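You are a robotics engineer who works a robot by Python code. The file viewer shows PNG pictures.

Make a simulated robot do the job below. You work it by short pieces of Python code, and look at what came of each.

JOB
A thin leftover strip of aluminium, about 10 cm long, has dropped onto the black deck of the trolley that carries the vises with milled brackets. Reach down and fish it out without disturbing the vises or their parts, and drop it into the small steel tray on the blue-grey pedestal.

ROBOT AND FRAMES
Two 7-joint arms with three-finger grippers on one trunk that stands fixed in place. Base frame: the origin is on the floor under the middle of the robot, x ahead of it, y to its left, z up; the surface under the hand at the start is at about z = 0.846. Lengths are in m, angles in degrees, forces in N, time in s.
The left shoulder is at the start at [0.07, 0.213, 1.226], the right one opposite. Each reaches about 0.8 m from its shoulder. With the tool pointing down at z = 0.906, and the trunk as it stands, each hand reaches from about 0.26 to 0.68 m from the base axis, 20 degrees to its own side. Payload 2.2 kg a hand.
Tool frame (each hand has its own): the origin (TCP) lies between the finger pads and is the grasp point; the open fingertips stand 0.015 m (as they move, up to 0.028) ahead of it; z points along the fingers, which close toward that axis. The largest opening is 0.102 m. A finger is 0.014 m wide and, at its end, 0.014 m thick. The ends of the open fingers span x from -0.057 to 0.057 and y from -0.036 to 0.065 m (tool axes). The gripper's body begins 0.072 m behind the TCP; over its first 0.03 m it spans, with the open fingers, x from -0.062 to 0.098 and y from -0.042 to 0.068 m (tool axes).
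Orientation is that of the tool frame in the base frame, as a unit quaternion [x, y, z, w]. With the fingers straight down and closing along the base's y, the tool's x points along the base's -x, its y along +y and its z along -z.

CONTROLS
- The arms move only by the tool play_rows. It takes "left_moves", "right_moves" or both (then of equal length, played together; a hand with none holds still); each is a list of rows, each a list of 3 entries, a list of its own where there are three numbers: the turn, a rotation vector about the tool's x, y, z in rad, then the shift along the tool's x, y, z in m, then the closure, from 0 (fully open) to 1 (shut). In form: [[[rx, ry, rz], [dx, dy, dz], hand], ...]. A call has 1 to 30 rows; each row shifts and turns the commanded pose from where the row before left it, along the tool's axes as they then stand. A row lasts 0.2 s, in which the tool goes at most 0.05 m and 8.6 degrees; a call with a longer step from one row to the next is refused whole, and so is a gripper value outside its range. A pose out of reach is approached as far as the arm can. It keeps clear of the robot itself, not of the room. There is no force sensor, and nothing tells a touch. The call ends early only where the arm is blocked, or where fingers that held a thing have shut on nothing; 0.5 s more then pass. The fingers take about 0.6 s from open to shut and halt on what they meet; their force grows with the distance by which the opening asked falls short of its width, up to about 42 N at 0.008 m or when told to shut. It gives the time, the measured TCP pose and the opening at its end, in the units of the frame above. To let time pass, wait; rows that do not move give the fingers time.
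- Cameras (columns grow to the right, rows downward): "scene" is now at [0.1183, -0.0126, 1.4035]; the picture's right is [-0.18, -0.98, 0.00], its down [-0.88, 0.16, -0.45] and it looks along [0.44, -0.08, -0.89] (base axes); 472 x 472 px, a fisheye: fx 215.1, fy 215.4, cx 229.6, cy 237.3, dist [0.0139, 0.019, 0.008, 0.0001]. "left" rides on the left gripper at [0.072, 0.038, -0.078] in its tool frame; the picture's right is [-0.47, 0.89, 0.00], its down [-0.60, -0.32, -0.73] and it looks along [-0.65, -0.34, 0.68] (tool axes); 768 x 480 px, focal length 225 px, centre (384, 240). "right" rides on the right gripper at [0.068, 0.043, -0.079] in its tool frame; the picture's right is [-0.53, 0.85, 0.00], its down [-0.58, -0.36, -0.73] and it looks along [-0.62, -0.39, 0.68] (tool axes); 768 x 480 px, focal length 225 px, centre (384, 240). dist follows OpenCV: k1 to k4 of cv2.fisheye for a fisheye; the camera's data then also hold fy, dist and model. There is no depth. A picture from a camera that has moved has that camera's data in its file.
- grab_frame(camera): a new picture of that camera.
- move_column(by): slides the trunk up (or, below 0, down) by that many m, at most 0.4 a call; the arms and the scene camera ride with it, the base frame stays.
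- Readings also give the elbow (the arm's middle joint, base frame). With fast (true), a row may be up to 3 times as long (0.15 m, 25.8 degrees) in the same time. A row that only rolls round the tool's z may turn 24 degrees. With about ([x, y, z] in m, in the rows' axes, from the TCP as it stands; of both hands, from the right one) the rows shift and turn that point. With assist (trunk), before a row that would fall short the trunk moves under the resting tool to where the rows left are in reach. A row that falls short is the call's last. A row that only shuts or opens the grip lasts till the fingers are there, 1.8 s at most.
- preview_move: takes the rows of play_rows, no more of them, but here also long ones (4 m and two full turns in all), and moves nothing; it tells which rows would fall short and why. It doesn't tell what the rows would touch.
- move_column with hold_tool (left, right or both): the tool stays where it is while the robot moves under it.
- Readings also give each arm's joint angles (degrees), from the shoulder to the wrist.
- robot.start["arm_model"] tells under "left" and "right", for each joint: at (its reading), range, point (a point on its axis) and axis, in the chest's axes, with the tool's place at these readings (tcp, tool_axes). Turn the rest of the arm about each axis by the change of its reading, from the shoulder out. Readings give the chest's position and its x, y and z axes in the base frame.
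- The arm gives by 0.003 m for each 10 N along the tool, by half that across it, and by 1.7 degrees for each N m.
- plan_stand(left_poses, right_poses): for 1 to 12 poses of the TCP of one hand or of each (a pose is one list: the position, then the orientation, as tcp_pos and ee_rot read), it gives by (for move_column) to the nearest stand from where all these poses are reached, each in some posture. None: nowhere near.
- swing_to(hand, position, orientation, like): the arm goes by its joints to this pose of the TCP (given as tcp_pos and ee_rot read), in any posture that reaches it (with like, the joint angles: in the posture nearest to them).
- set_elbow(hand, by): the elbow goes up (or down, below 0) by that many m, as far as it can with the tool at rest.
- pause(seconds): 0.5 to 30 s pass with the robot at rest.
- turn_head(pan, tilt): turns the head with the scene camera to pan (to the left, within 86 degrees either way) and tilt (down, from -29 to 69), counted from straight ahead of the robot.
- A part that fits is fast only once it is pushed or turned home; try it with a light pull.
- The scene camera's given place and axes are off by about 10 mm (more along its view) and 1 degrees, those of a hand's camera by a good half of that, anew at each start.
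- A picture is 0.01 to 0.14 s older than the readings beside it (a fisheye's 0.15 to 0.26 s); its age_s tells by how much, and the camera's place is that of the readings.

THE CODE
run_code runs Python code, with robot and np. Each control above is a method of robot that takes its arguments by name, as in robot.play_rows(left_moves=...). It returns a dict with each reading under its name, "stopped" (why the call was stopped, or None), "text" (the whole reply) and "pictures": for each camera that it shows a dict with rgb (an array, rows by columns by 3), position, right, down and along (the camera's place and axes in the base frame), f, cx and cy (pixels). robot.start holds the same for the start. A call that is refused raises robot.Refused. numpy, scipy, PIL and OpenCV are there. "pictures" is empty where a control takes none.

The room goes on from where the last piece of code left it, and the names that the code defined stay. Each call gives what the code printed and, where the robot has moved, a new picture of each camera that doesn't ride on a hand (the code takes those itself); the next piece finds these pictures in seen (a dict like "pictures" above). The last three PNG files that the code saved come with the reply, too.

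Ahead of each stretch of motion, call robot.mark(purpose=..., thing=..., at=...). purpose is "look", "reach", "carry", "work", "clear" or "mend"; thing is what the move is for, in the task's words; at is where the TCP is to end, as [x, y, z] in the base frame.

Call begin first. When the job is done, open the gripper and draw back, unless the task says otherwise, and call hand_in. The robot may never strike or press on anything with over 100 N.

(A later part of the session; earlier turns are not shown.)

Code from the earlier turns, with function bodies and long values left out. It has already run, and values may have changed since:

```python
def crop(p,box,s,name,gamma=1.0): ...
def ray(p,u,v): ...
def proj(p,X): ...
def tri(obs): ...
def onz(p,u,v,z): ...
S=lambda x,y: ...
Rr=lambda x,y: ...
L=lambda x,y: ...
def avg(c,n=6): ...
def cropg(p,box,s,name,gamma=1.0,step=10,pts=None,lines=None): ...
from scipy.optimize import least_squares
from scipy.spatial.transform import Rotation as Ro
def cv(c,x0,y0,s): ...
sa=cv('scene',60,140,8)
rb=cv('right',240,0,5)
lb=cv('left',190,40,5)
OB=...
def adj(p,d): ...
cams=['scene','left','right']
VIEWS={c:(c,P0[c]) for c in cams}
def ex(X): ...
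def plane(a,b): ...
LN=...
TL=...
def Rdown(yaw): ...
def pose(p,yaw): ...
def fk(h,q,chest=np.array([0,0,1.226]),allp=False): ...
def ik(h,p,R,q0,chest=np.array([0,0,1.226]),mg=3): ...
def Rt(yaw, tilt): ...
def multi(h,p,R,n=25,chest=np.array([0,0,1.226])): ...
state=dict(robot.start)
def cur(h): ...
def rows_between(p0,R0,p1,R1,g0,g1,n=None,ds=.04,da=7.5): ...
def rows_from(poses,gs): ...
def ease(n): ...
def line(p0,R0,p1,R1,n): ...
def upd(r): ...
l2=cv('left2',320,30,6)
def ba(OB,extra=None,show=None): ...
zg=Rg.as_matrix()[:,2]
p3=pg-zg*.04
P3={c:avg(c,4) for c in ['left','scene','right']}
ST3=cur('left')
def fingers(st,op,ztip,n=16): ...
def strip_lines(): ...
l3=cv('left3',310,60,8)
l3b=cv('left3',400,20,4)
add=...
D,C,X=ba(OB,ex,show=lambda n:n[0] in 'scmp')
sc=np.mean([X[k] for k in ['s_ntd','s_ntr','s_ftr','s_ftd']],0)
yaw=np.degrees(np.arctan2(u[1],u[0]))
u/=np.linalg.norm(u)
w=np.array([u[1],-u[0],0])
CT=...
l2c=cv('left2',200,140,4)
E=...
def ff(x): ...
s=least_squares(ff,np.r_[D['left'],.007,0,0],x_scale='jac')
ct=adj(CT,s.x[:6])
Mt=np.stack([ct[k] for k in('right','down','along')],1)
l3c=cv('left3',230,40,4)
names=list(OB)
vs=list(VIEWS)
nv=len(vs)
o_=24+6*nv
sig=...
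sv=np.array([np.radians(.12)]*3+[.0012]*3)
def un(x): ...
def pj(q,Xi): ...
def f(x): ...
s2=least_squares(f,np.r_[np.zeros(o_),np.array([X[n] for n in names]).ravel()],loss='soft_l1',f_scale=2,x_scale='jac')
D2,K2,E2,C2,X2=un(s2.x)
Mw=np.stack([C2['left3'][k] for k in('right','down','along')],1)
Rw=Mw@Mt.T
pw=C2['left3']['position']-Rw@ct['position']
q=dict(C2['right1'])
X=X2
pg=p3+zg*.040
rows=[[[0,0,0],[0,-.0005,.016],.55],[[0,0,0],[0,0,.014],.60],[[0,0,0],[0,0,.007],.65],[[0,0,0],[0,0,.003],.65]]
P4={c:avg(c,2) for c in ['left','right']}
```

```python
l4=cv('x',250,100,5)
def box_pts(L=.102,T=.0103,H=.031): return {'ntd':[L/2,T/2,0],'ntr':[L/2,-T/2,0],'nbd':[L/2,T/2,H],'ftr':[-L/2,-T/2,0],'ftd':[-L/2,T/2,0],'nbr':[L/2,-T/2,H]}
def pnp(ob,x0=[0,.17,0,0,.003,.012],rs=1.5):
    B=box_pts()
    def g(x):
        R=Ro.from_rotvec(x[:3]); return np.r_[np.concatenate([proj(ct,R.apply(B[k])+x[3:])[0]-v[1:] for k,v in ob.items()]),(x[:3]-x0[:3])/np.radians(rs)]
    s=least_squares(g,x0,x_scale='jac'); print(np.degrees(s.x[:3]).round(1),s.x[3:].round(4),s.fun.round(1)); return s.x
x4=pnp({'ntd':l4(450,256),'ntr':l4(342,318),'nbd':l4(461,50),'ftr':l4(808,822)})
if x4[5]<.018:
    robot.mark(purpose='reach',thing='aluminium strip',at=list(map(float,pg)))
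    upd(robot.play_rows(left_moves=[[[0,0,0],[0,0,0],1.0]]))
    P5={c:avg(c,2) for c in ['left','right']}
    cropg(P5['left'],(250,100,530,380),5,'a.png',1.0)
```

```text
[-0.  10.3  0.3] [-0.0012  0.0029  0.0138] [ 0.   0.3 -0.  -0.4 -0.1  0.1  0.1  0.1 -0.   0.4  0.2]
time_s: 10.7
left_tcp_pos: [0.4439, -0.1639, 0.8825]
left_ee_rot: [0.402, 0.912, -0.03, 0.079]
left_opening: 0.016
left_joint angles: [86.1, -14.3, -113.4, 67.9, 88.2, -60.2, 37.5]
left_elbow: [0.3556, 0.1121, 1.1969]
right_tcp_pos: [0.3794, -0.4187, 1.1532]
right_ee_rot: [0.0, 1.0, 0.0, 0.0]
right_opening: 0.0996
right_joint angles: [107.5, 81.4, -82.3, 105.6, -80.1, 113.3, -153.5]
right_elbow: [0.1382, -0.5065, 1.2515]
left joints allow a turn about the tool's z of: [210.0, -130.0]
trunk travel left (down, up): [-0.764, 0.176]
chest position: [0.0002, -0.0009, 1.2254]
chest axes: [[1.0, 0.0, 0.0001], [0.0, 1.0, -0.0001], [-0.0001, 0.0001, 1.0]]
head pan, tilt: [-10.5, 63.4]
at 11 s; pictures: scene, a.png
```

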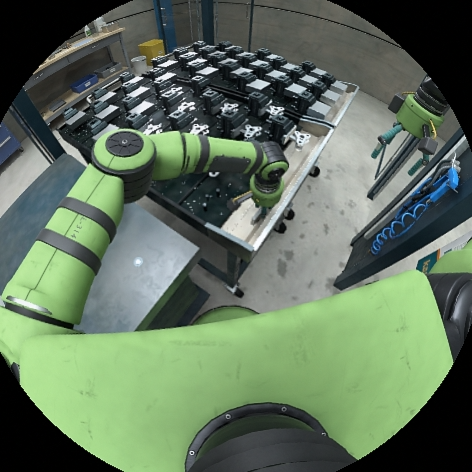

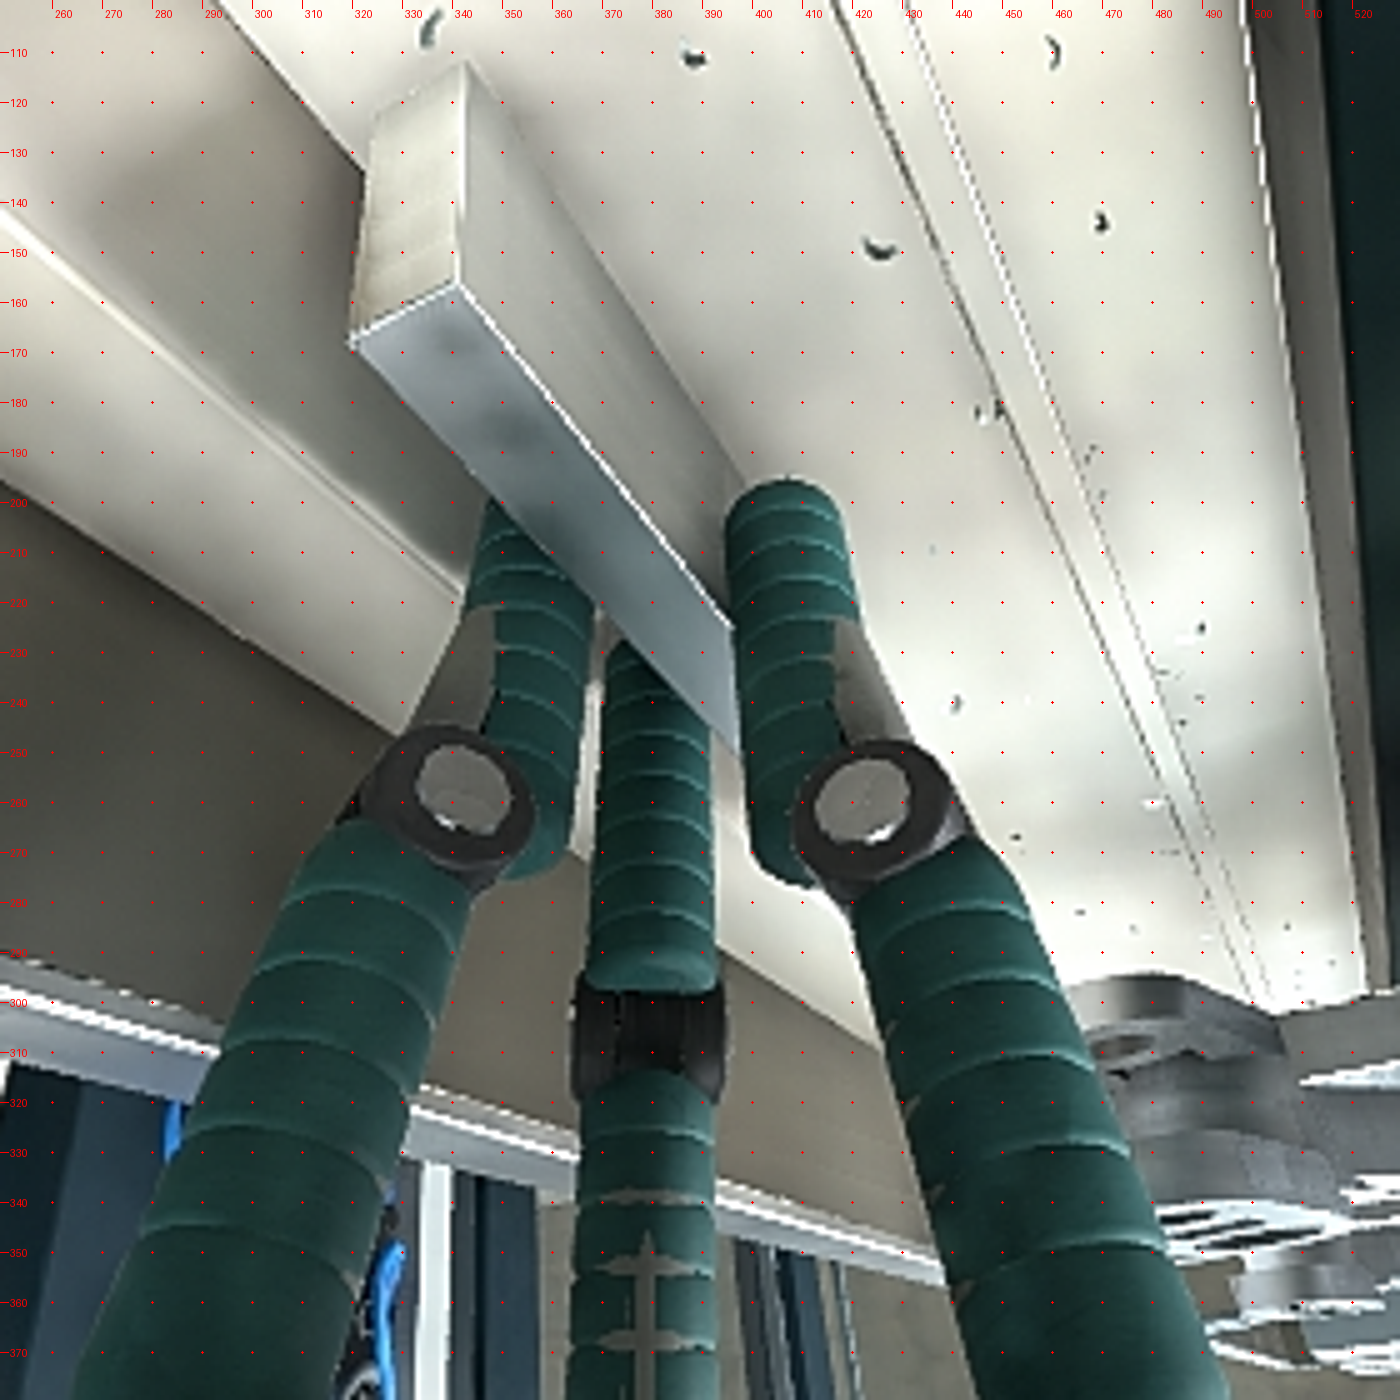

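```python
a_=np.array([np.cos(np.radians(28.5)),np.sin(np.radians(28.5)),0]); b_=np.array([-a_[1],a_[0],0])
ed={}
for k,v in TL.items():
    ax=a_ if k in('e1','e4') else b_
    vals=[[round(onz(C[e[0]],e[1],e[2],0.860)@ax,4) for e in b] for b in v]; ed[k]=np.mean(vals); print(k,np.array(vals).tolist())
tc=a_*(ed['e1']+ed['e4'])/2+b_*(ed['e2']+ed['e3'])/2; print(tc,ed)
from scipy.interpolate import CubicSpline, PchipInterpolator
def spline(W,steps_v=.045,first=(.012,.028),last=(.028,.012)):
    W=np.array(W); d=np.r_[0,np.cumsum(np.linalg.norm(np.diff(W,axis=0),axis=1))]
    cs=PchipInterpolator(d,W); t=np.linspace(0,d[-1],1000); Q=cs(t); s=np.r_[0,np.cumsum(np.linalg.norm(np.diff(Q,axis=0),axis=1))]
    mid=s[-1]-sum(first)-sum(last); n=int(np.ceil(mid/steps_v)); ss=np.r_[0,np.cumsum(list(first)+[mid/n]*n+list(last))]
    return np.stack([np.interp(ss,s,Q[:,i]) for i in range(3)],1),ss
pc=np.array([.4442,-.1660,.8812]); yaw0=-47.27
pa=tc-a_*.003-b_*.003+[0,0,.955]
Q,ss=spline([pc,pc+[-.006,.008,.07],pc+[-.010,.04,.135],[.445,0.0,1.045],[.49,.20,1.04],[.575,.36,1.01],pa])
fr=np.clip((ss-.10)/(ss[-1]-.13),0,1); fr=.5*fr+.5*(3*fr**2-2*fr**3)
poses=[(q,Rt(yaw0+(28.5-yaw0)*t,10)) for q,t in zip(Q,fr)]
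rows=rows_from(poses,[1.0]*len(poses)); print(len(rows),max(np.linalg.norm(r[1]) for r in rows),max(np.degrees(np.linalg.norm(r[0])) for r in rows))
down=rows_from(line(pa,poses[-1][1],pa-[0,0,.105],poses[-1][1],4),[1.]*4)
print(robot.preview_move(left_moves=rows+down)['text']); print(Q.round(3))
```

```text
e1 [[0.6352, 0.6384], [0.6365, 0.6304]]
e2 [[0.1424, 0.1412], [0.1369, 0.1342]]
e3 [[-0.0228, -0.0199], [-0.0218, -0.0217], [-0.0235, -0.0239]]
e4 [[0.8088, 0.8128], [0.8049, 0.8124]]
[0.60710682 0.39586224 0.        ] {'e1': np.float64(0.6351249999999999), 'e2': np.float64(0.138675), 'e3': np.float64(-0.022266666666666667), 'e4': np.float64(0.809725)}
19 0.04386139812035235 6.8228539689096355
every row is in reach
[[ 0.444 -0.166  0.881]
 [ 0.443 -0.166  0.893]
 [ 0.441 -0.163  0.921]
 [ 0.437 -0.155  0.964]
 [ 0.435 -0.137  1.004]
 [ 0.435 -0.102  1.028]
 [ 0.439 -0.059  1.039]
 [ 0.443 -0.016  1.044]
 [ 0.449  0.027  1.045]
 [ 0.456  0.07   1.044]
 [ 0.466  0.113  1.043]
 [ 0.477  0.156  1.042]
 [ 0.489  0.198  1.04 ]
 [ 0.505  0.239  1.037]
 [ 0.524  0.278  1.033]
 [ 0.545  0.316  1.025]
 [ 0.568  0.351  1.014]
 [ 0.59   0.378  0.989]
 [ 0.601  0.388  0.965]
 [ 0.606  0.392  0.955]]
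at 11 s; pictures: scene
```

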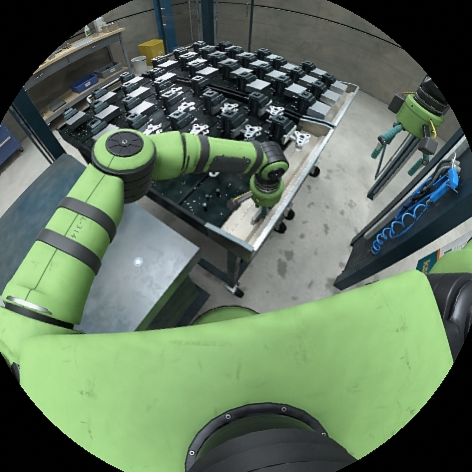

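```python
robot.mark(purpose='carry',thing='aluminium strip',at=list(map(float,pa-[0,0,.105])))
upd(robot.play_rows(left_moves=rows))
P6={c:avg(c,3) for c in ['left','scene']}; ST6=cur('left')
cor=[a_*ed[i]+b_*ed[j]+[0,0,.86] for i,j in (('e1','e2'),('e1','e3'),('e4','e3'),('e4','e2'),('e1','e2'))]
cropg(adj(P6['left'],D['left']),(150,0,620,380),3,'a.png',1.3,step=20,lines=list(zip(cor[:-1],cor[1:])))
cropg(P6['scene'],(20,100,180,260),7,'b.png',1.0)
```

```text
time_s: 15.1
left_tcp_pos: [0.6063, 0.3906, 0.9564]
left_ee_rot: [-0.243, 0.966, 0.021, 0.086]
left_opening: 0.0154
left_joint angles: [96.2, 44.2, -116.3, 60.0, 98.0, -65.9, 43.4]
left_elbow: [0.3037, 0.4021, 1.2415]
right_tcp_pos: [0.3797, -0.4188, 1.1533]
right_ee_rot: [0.0, 1.0, 0.0, 0.0]
right_opening: 0.0996
right_joint angles: [107.5, 81.4, -82.3, 105.7, -80.1, 113.2, -153.5]
right_elbow: [0.1356, -0.5075, 1.2528]
left joints allow a turn about the tool's z of: [210.0, -130.0]
trunk travel left (down, up): [-0.764, 0.176]
chest position: [0.0004, -0.001, 1.2257]
chest axes: [[1.0, 0.0, -0.0001], [0.0, 1.0, 0.0], [0.0001, 0.0, 1.0]]
head pan, tilt: [-10.5, 63.4]
at 15 s; pictures: scene, a.png, b.png
```

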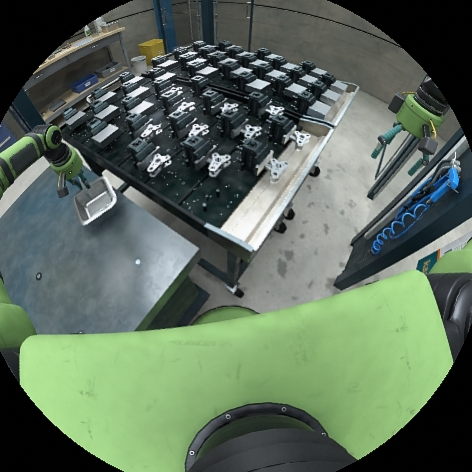

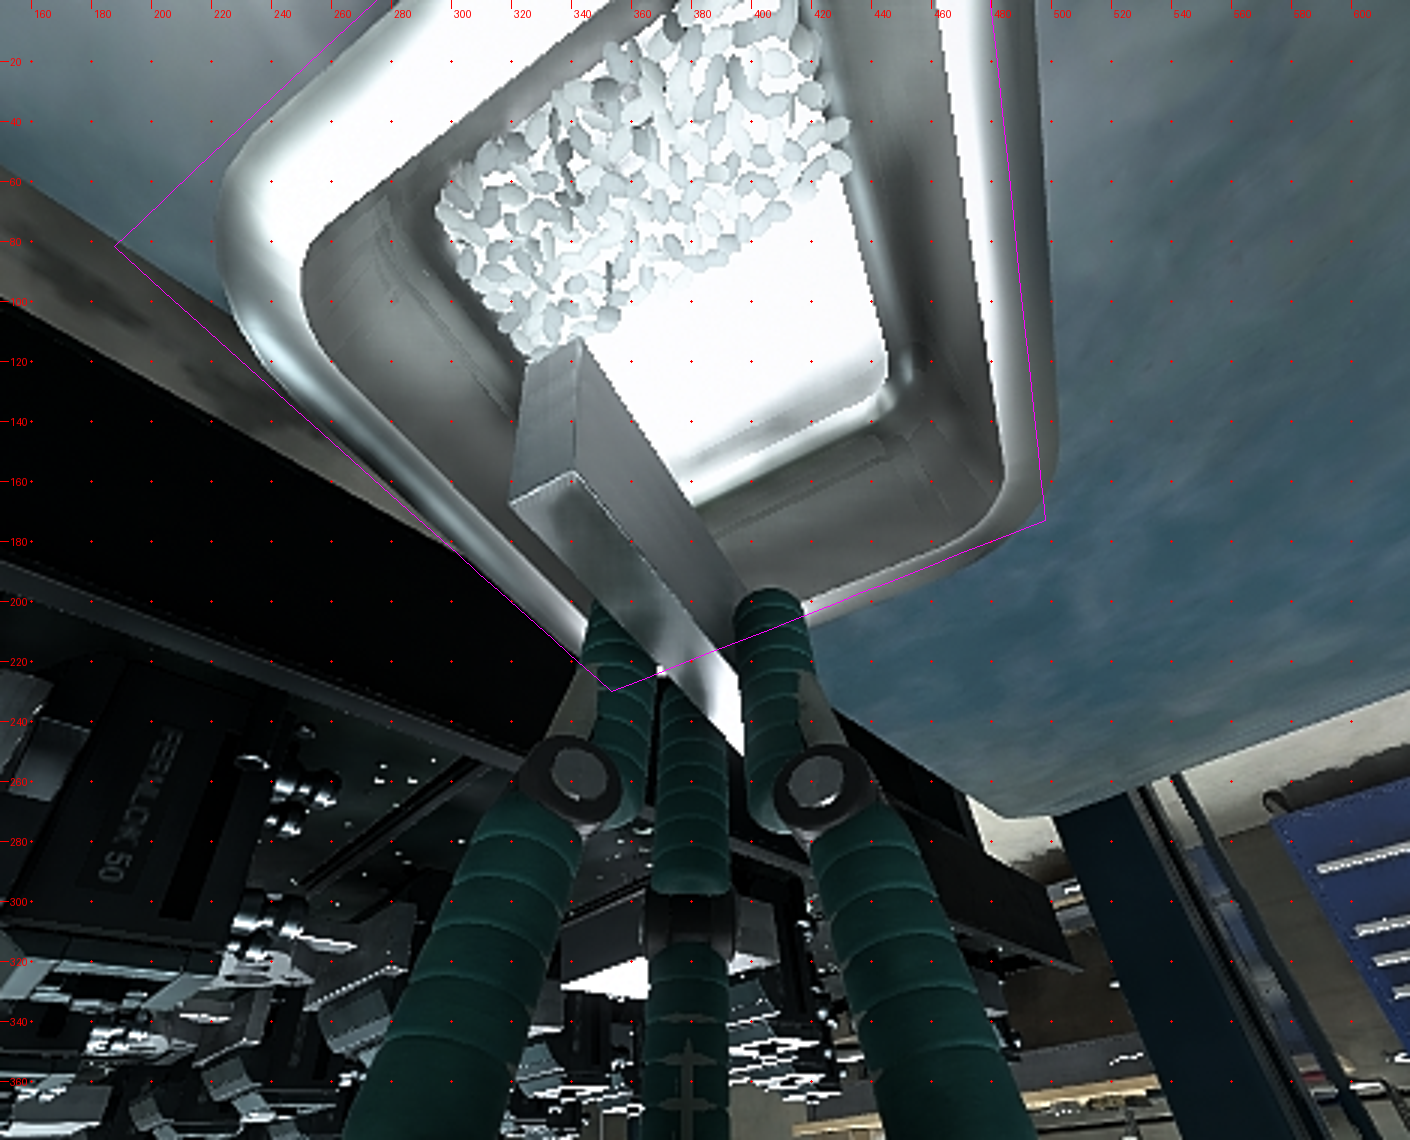

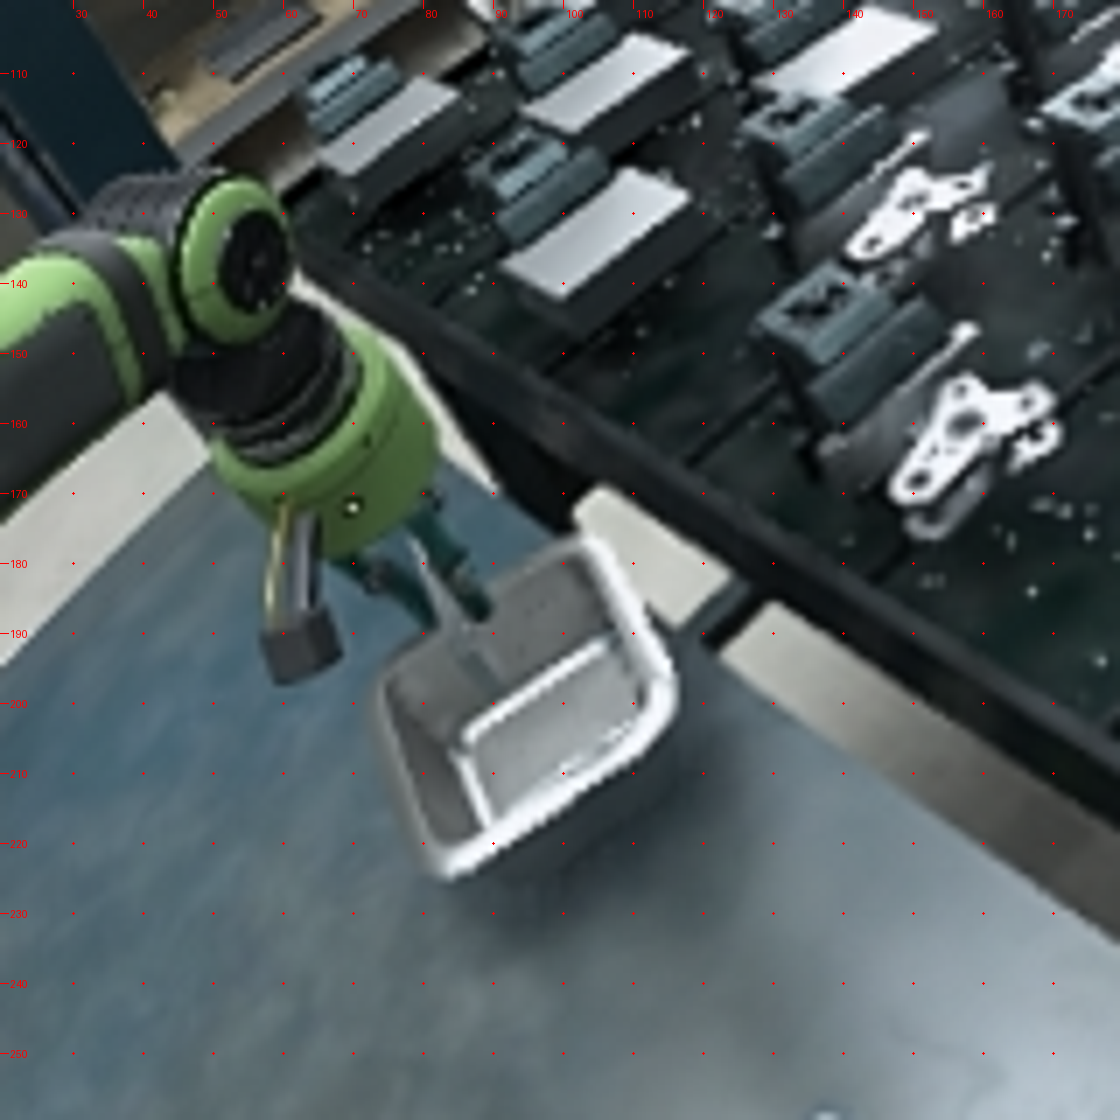

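```python
c6=adj(P6['left'],D['left']); l6=cv('x',150,0,3)
for z in (.857,.863):
  for k,pts,ax in (('near',[(330,220),(600,0)],a_),('far',[(810,603),(950,545)],a_),('right',[(330,350),(580,605)],b_),('left',[(940,0),(1003,460)],b_)):
    print(z,k,[round((onz(c6,*l6(*p)[1:],z)-ST6[0])@ax,4) for p in pts])
print('floor far',[round((onz(c6,*l6(*p)[1:],.803)-ST6[0])@a_,4) for p in [(693,505),(880,415)]],'chips near',[round((onz(c6,*l6(*p)[1:],.803)-ST6[0])@a_,4) for p in [(450,170),(680,5)]])
print('floor corner',tri([(c6,*l6(888,412)[1:]),(C['left'],*lb(1450,603)[1:]),(C['scene'],*sa(208,527)[1:])]))
x6=pnp({'ntd':l6(577,470),'ntr':l6(508,502),'nbd':l6(579,337),'nbr':l6(526,365)})
print('strip bottom centre rel TCP',[(ST6[1].apply(Ro.from_rotvec(x6[:3]).apply([0,0,.031])+x6[3:])@v).round(4) for v in (a_,b_,np.array([0,0,1.]))])
```

```text
0.857 near [np.float64(-0.0668), np.float64(-0.0669)]
0.857 far [np.float64(0.0888), np.float64(0.088)]
0.857 right [np.float64(-0.0594), np.float64(-0.0602)]
0.857 left [np.float64(0.0777), np.float64(0.076)]
0.863 near [np.float64(-0.0676), np.float64(-0.0676)]
0.863 far [np.float64(0.0823), np.float64(0.0816)]
0.863 right [np.float64(-0.0557), np.float64(-0.0564)]
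0.863 left [np.float64(0.0764), np.float64(0.0747)]
floor far [np.float64(0.0701), np.float64(0.0704)] chips near [np.float64(-0.053), np.float64(-0.0509)]
floor corner (array([0.6358, 0.4671, 0.8064]), [0.0047, 0.0026, 0.005])
[-0.5 11.2  0.9] [-0.0015  0.0034  0.011 ] [-0.4 -0.6  0.1  0.2  0.7 -0.6 -0.4  1.1 -0.3  0.9  0.6]
strip bottom centre rel TCP [np.float64(0.0029), np.float64(0.0037), np.float64(-0.0416)]
at 15 s; pictures: none, as the robot has not moved
```

```python
R6=poses[-1][1]; p6=ST6[0]
pd=p6+a_*.005+b_*.005; pd[2]=.857
robot.mark(purpose='carry',thing='aluminium strip',at=list(map(float,pd)))
rows=rows_from(line(p6,R6,pd,R6,5),[1.]*5)
pu=pd-a_*.08+[0,0,.17]
Q,ss=spline([pd,pd-a_*.012+[0,0,.07],pu],first=(.015,.03),last=(.02,))
gs=[.55,.55,.7]+[0.]*10; gs=[.55,.55,.45,.15]+[0.]*10
up=[[[0,0,0],[0,0,0],.55]]+rows_from([(q,R6) for q in Q],gs)
t=robot.preview_move(left_moves=rows+up)['text']; print(t)
if 'every row' in t:
    r=robot.play_rows(left_moves=rows); state.update(r); print(r['stopped'],r['left_tcp_pos'],r['left_opening'],pd)
    if r['stopped'] is None and np.linalg.norm(np.array(r['left_tcp_pos'])-pd)<.008:
        P7=robot.grab_frame(camera='left')['pictures']['left']; crop(P7,(100,0,668,400),2,'c.png',1.3)
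        robot.mark(purpose='clear',thing='aluminium strip',at=list(map(float,pu)))
        upd(robot.play_rows(left_moves=up))
    P8={c:avg(c,3) for c in ['left','scene']}
    crop(P8['left'],(220,0,560,300),4,'a.png',1.6)
    crop(P8['scene'],(20,30,370,280),4,'b.png',.9)
```

```text
every row is in reach
None [0.6082, 0.3988, 0.8562] 0.0154 [0.60830829 0.39737988 0.857     ]
time_s: 18.8
left_tcp_pos: [0.539, 0.3612, 1.0254]
left_ee_rot: [-0.244, 0.966, 0.024, 0.085]
left_opening: 0.0992
left_joint angles: [111.5, 55.9, -119.4, 88.9, 93.3, -74.0, 59.1]
left_elbow: [0.2522, 0.4486, 1.2833]
right_tcp_pos: [0.3798, -0.4187, 1.1531]
right_ee_rot: [0.0, 1.0, 0.0, 0.0]
right_opening: 0.0996
right_joint angles: [107.4, 81.4, -82.3, 105.7, -80.2, 113.1, -153.5]
right_elbow: [0.1356, -0.5075, 1.2528]
left joints allow a turn about the tool's z of: [230.0, -110.0]
trunk travel left (down, up): [-0.764, 0.176]
chest position: [0.0003, -0.0009, 1.2271]
chest axes: [[1.0, 0.0, -0.0002], [0.0, 1.0, 0.0], [0.0002, 0.0, 1.0]]
head pan, tilt: [-10.4, 63.4]
at 19 s; pictures: scene, c.png, a.png, b.png
```

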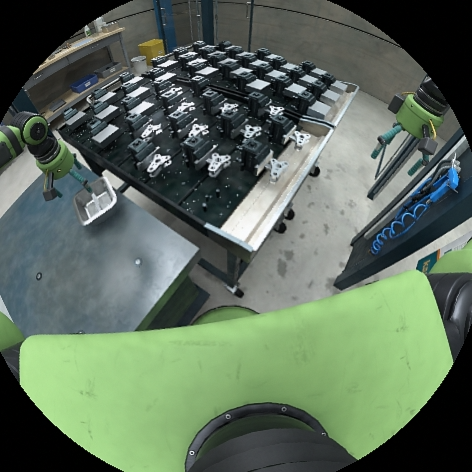

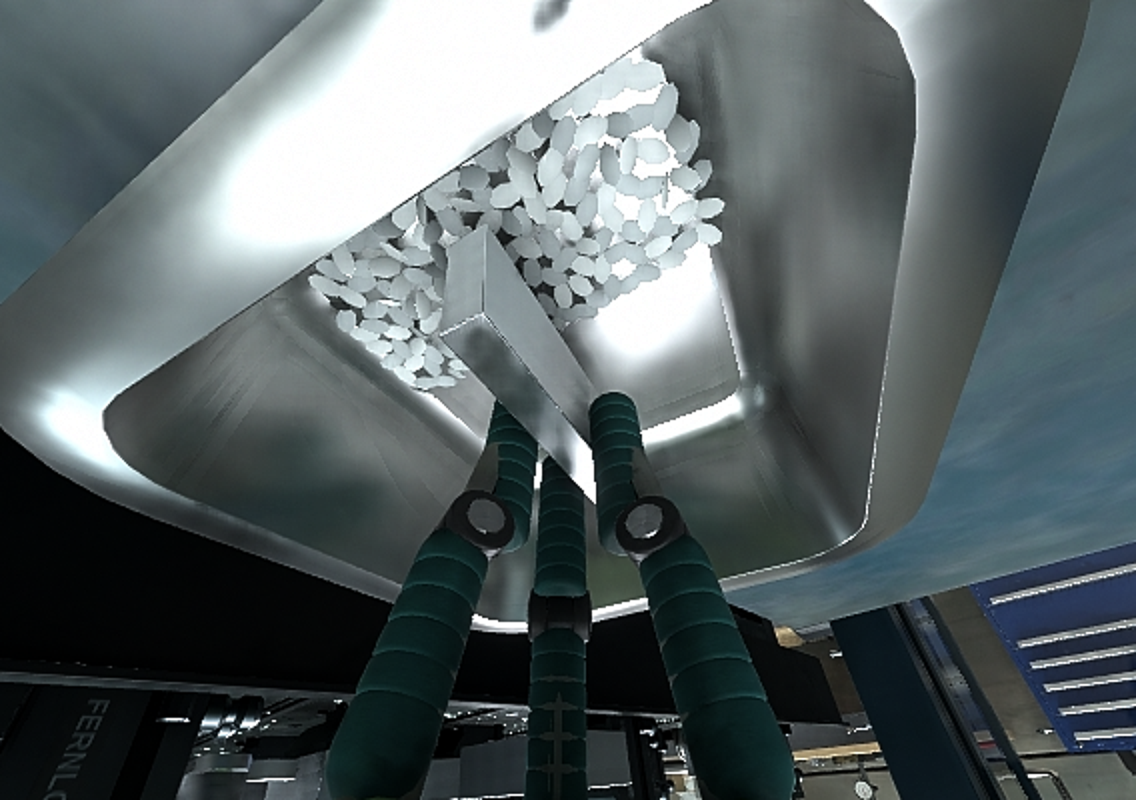

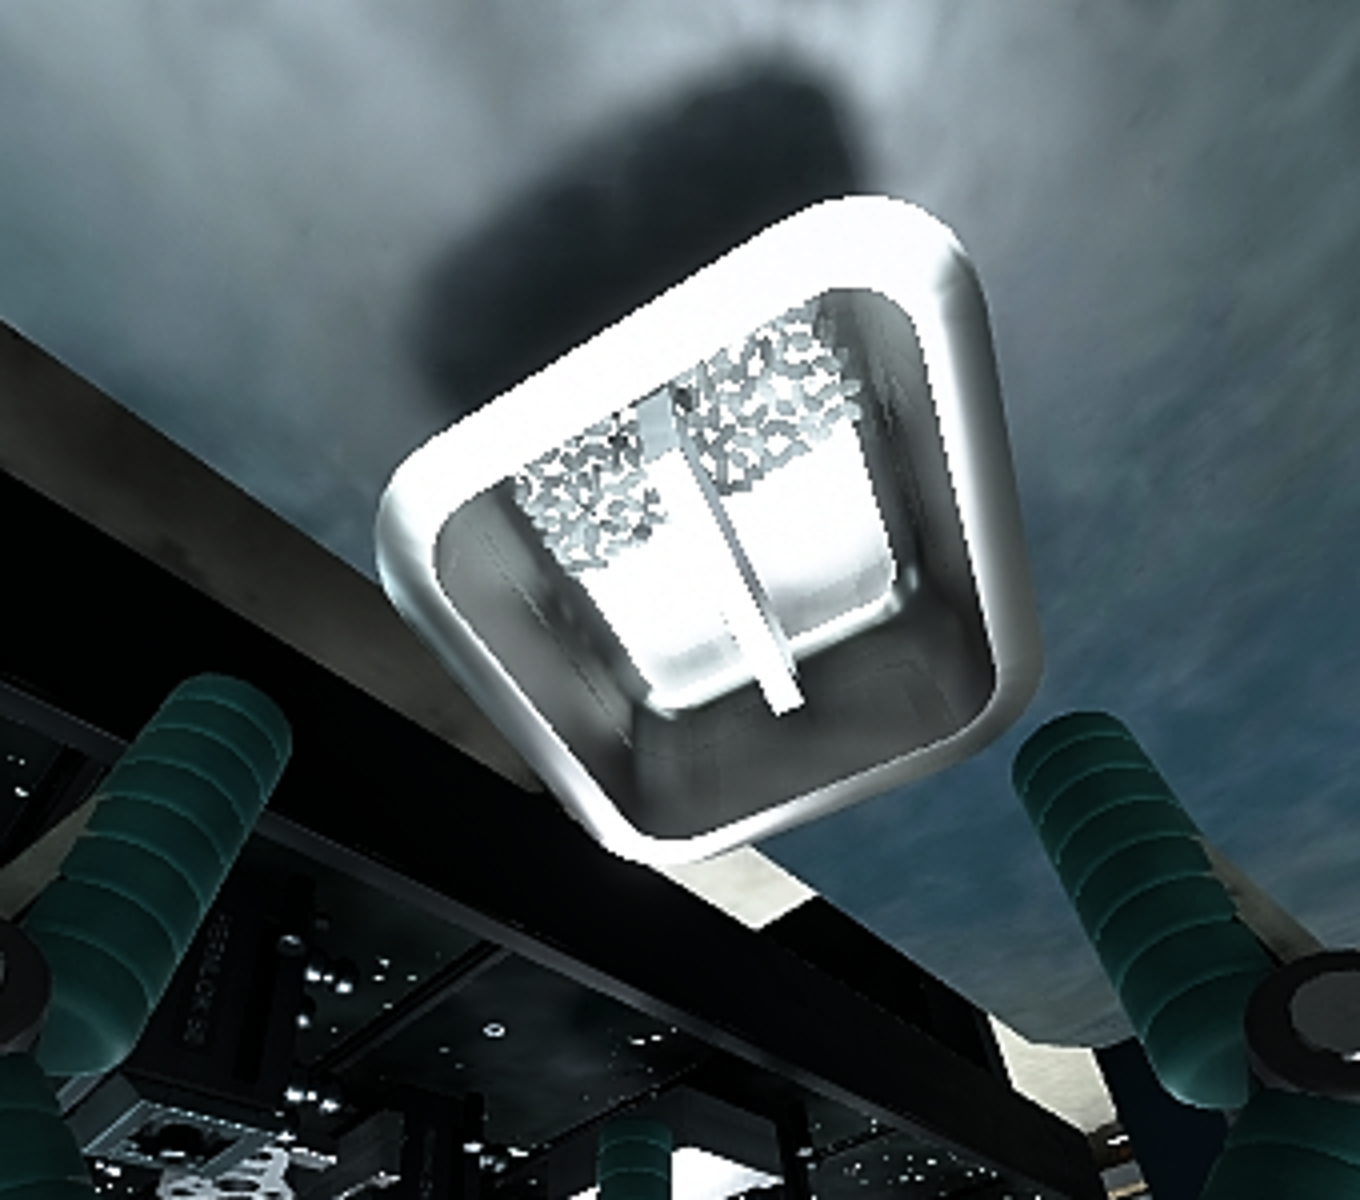

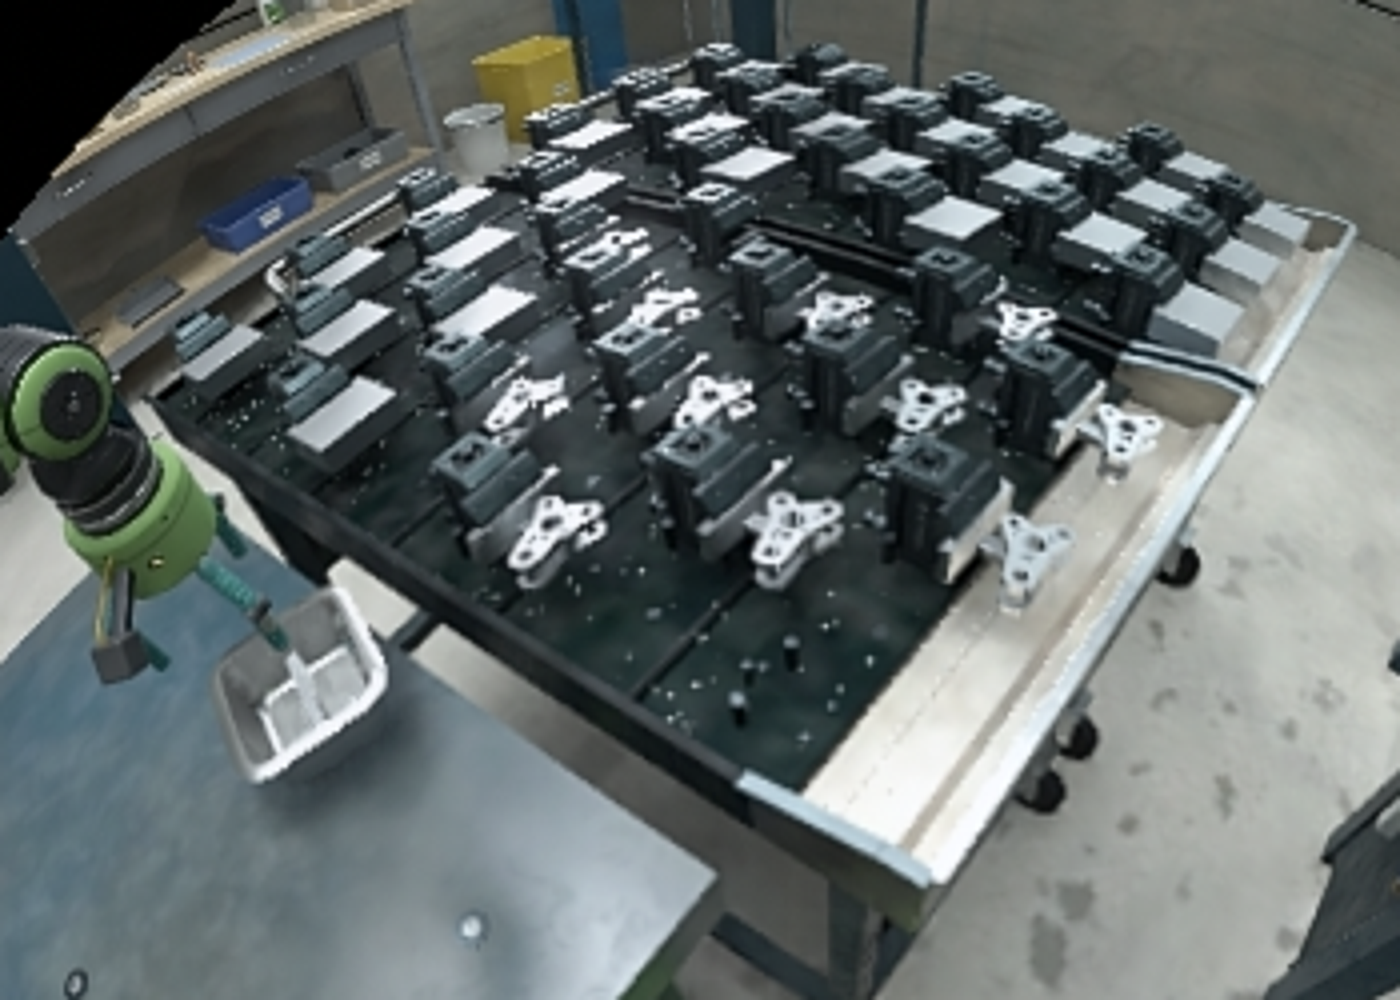

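Request:
hand_in()

```text
Handed in.
```

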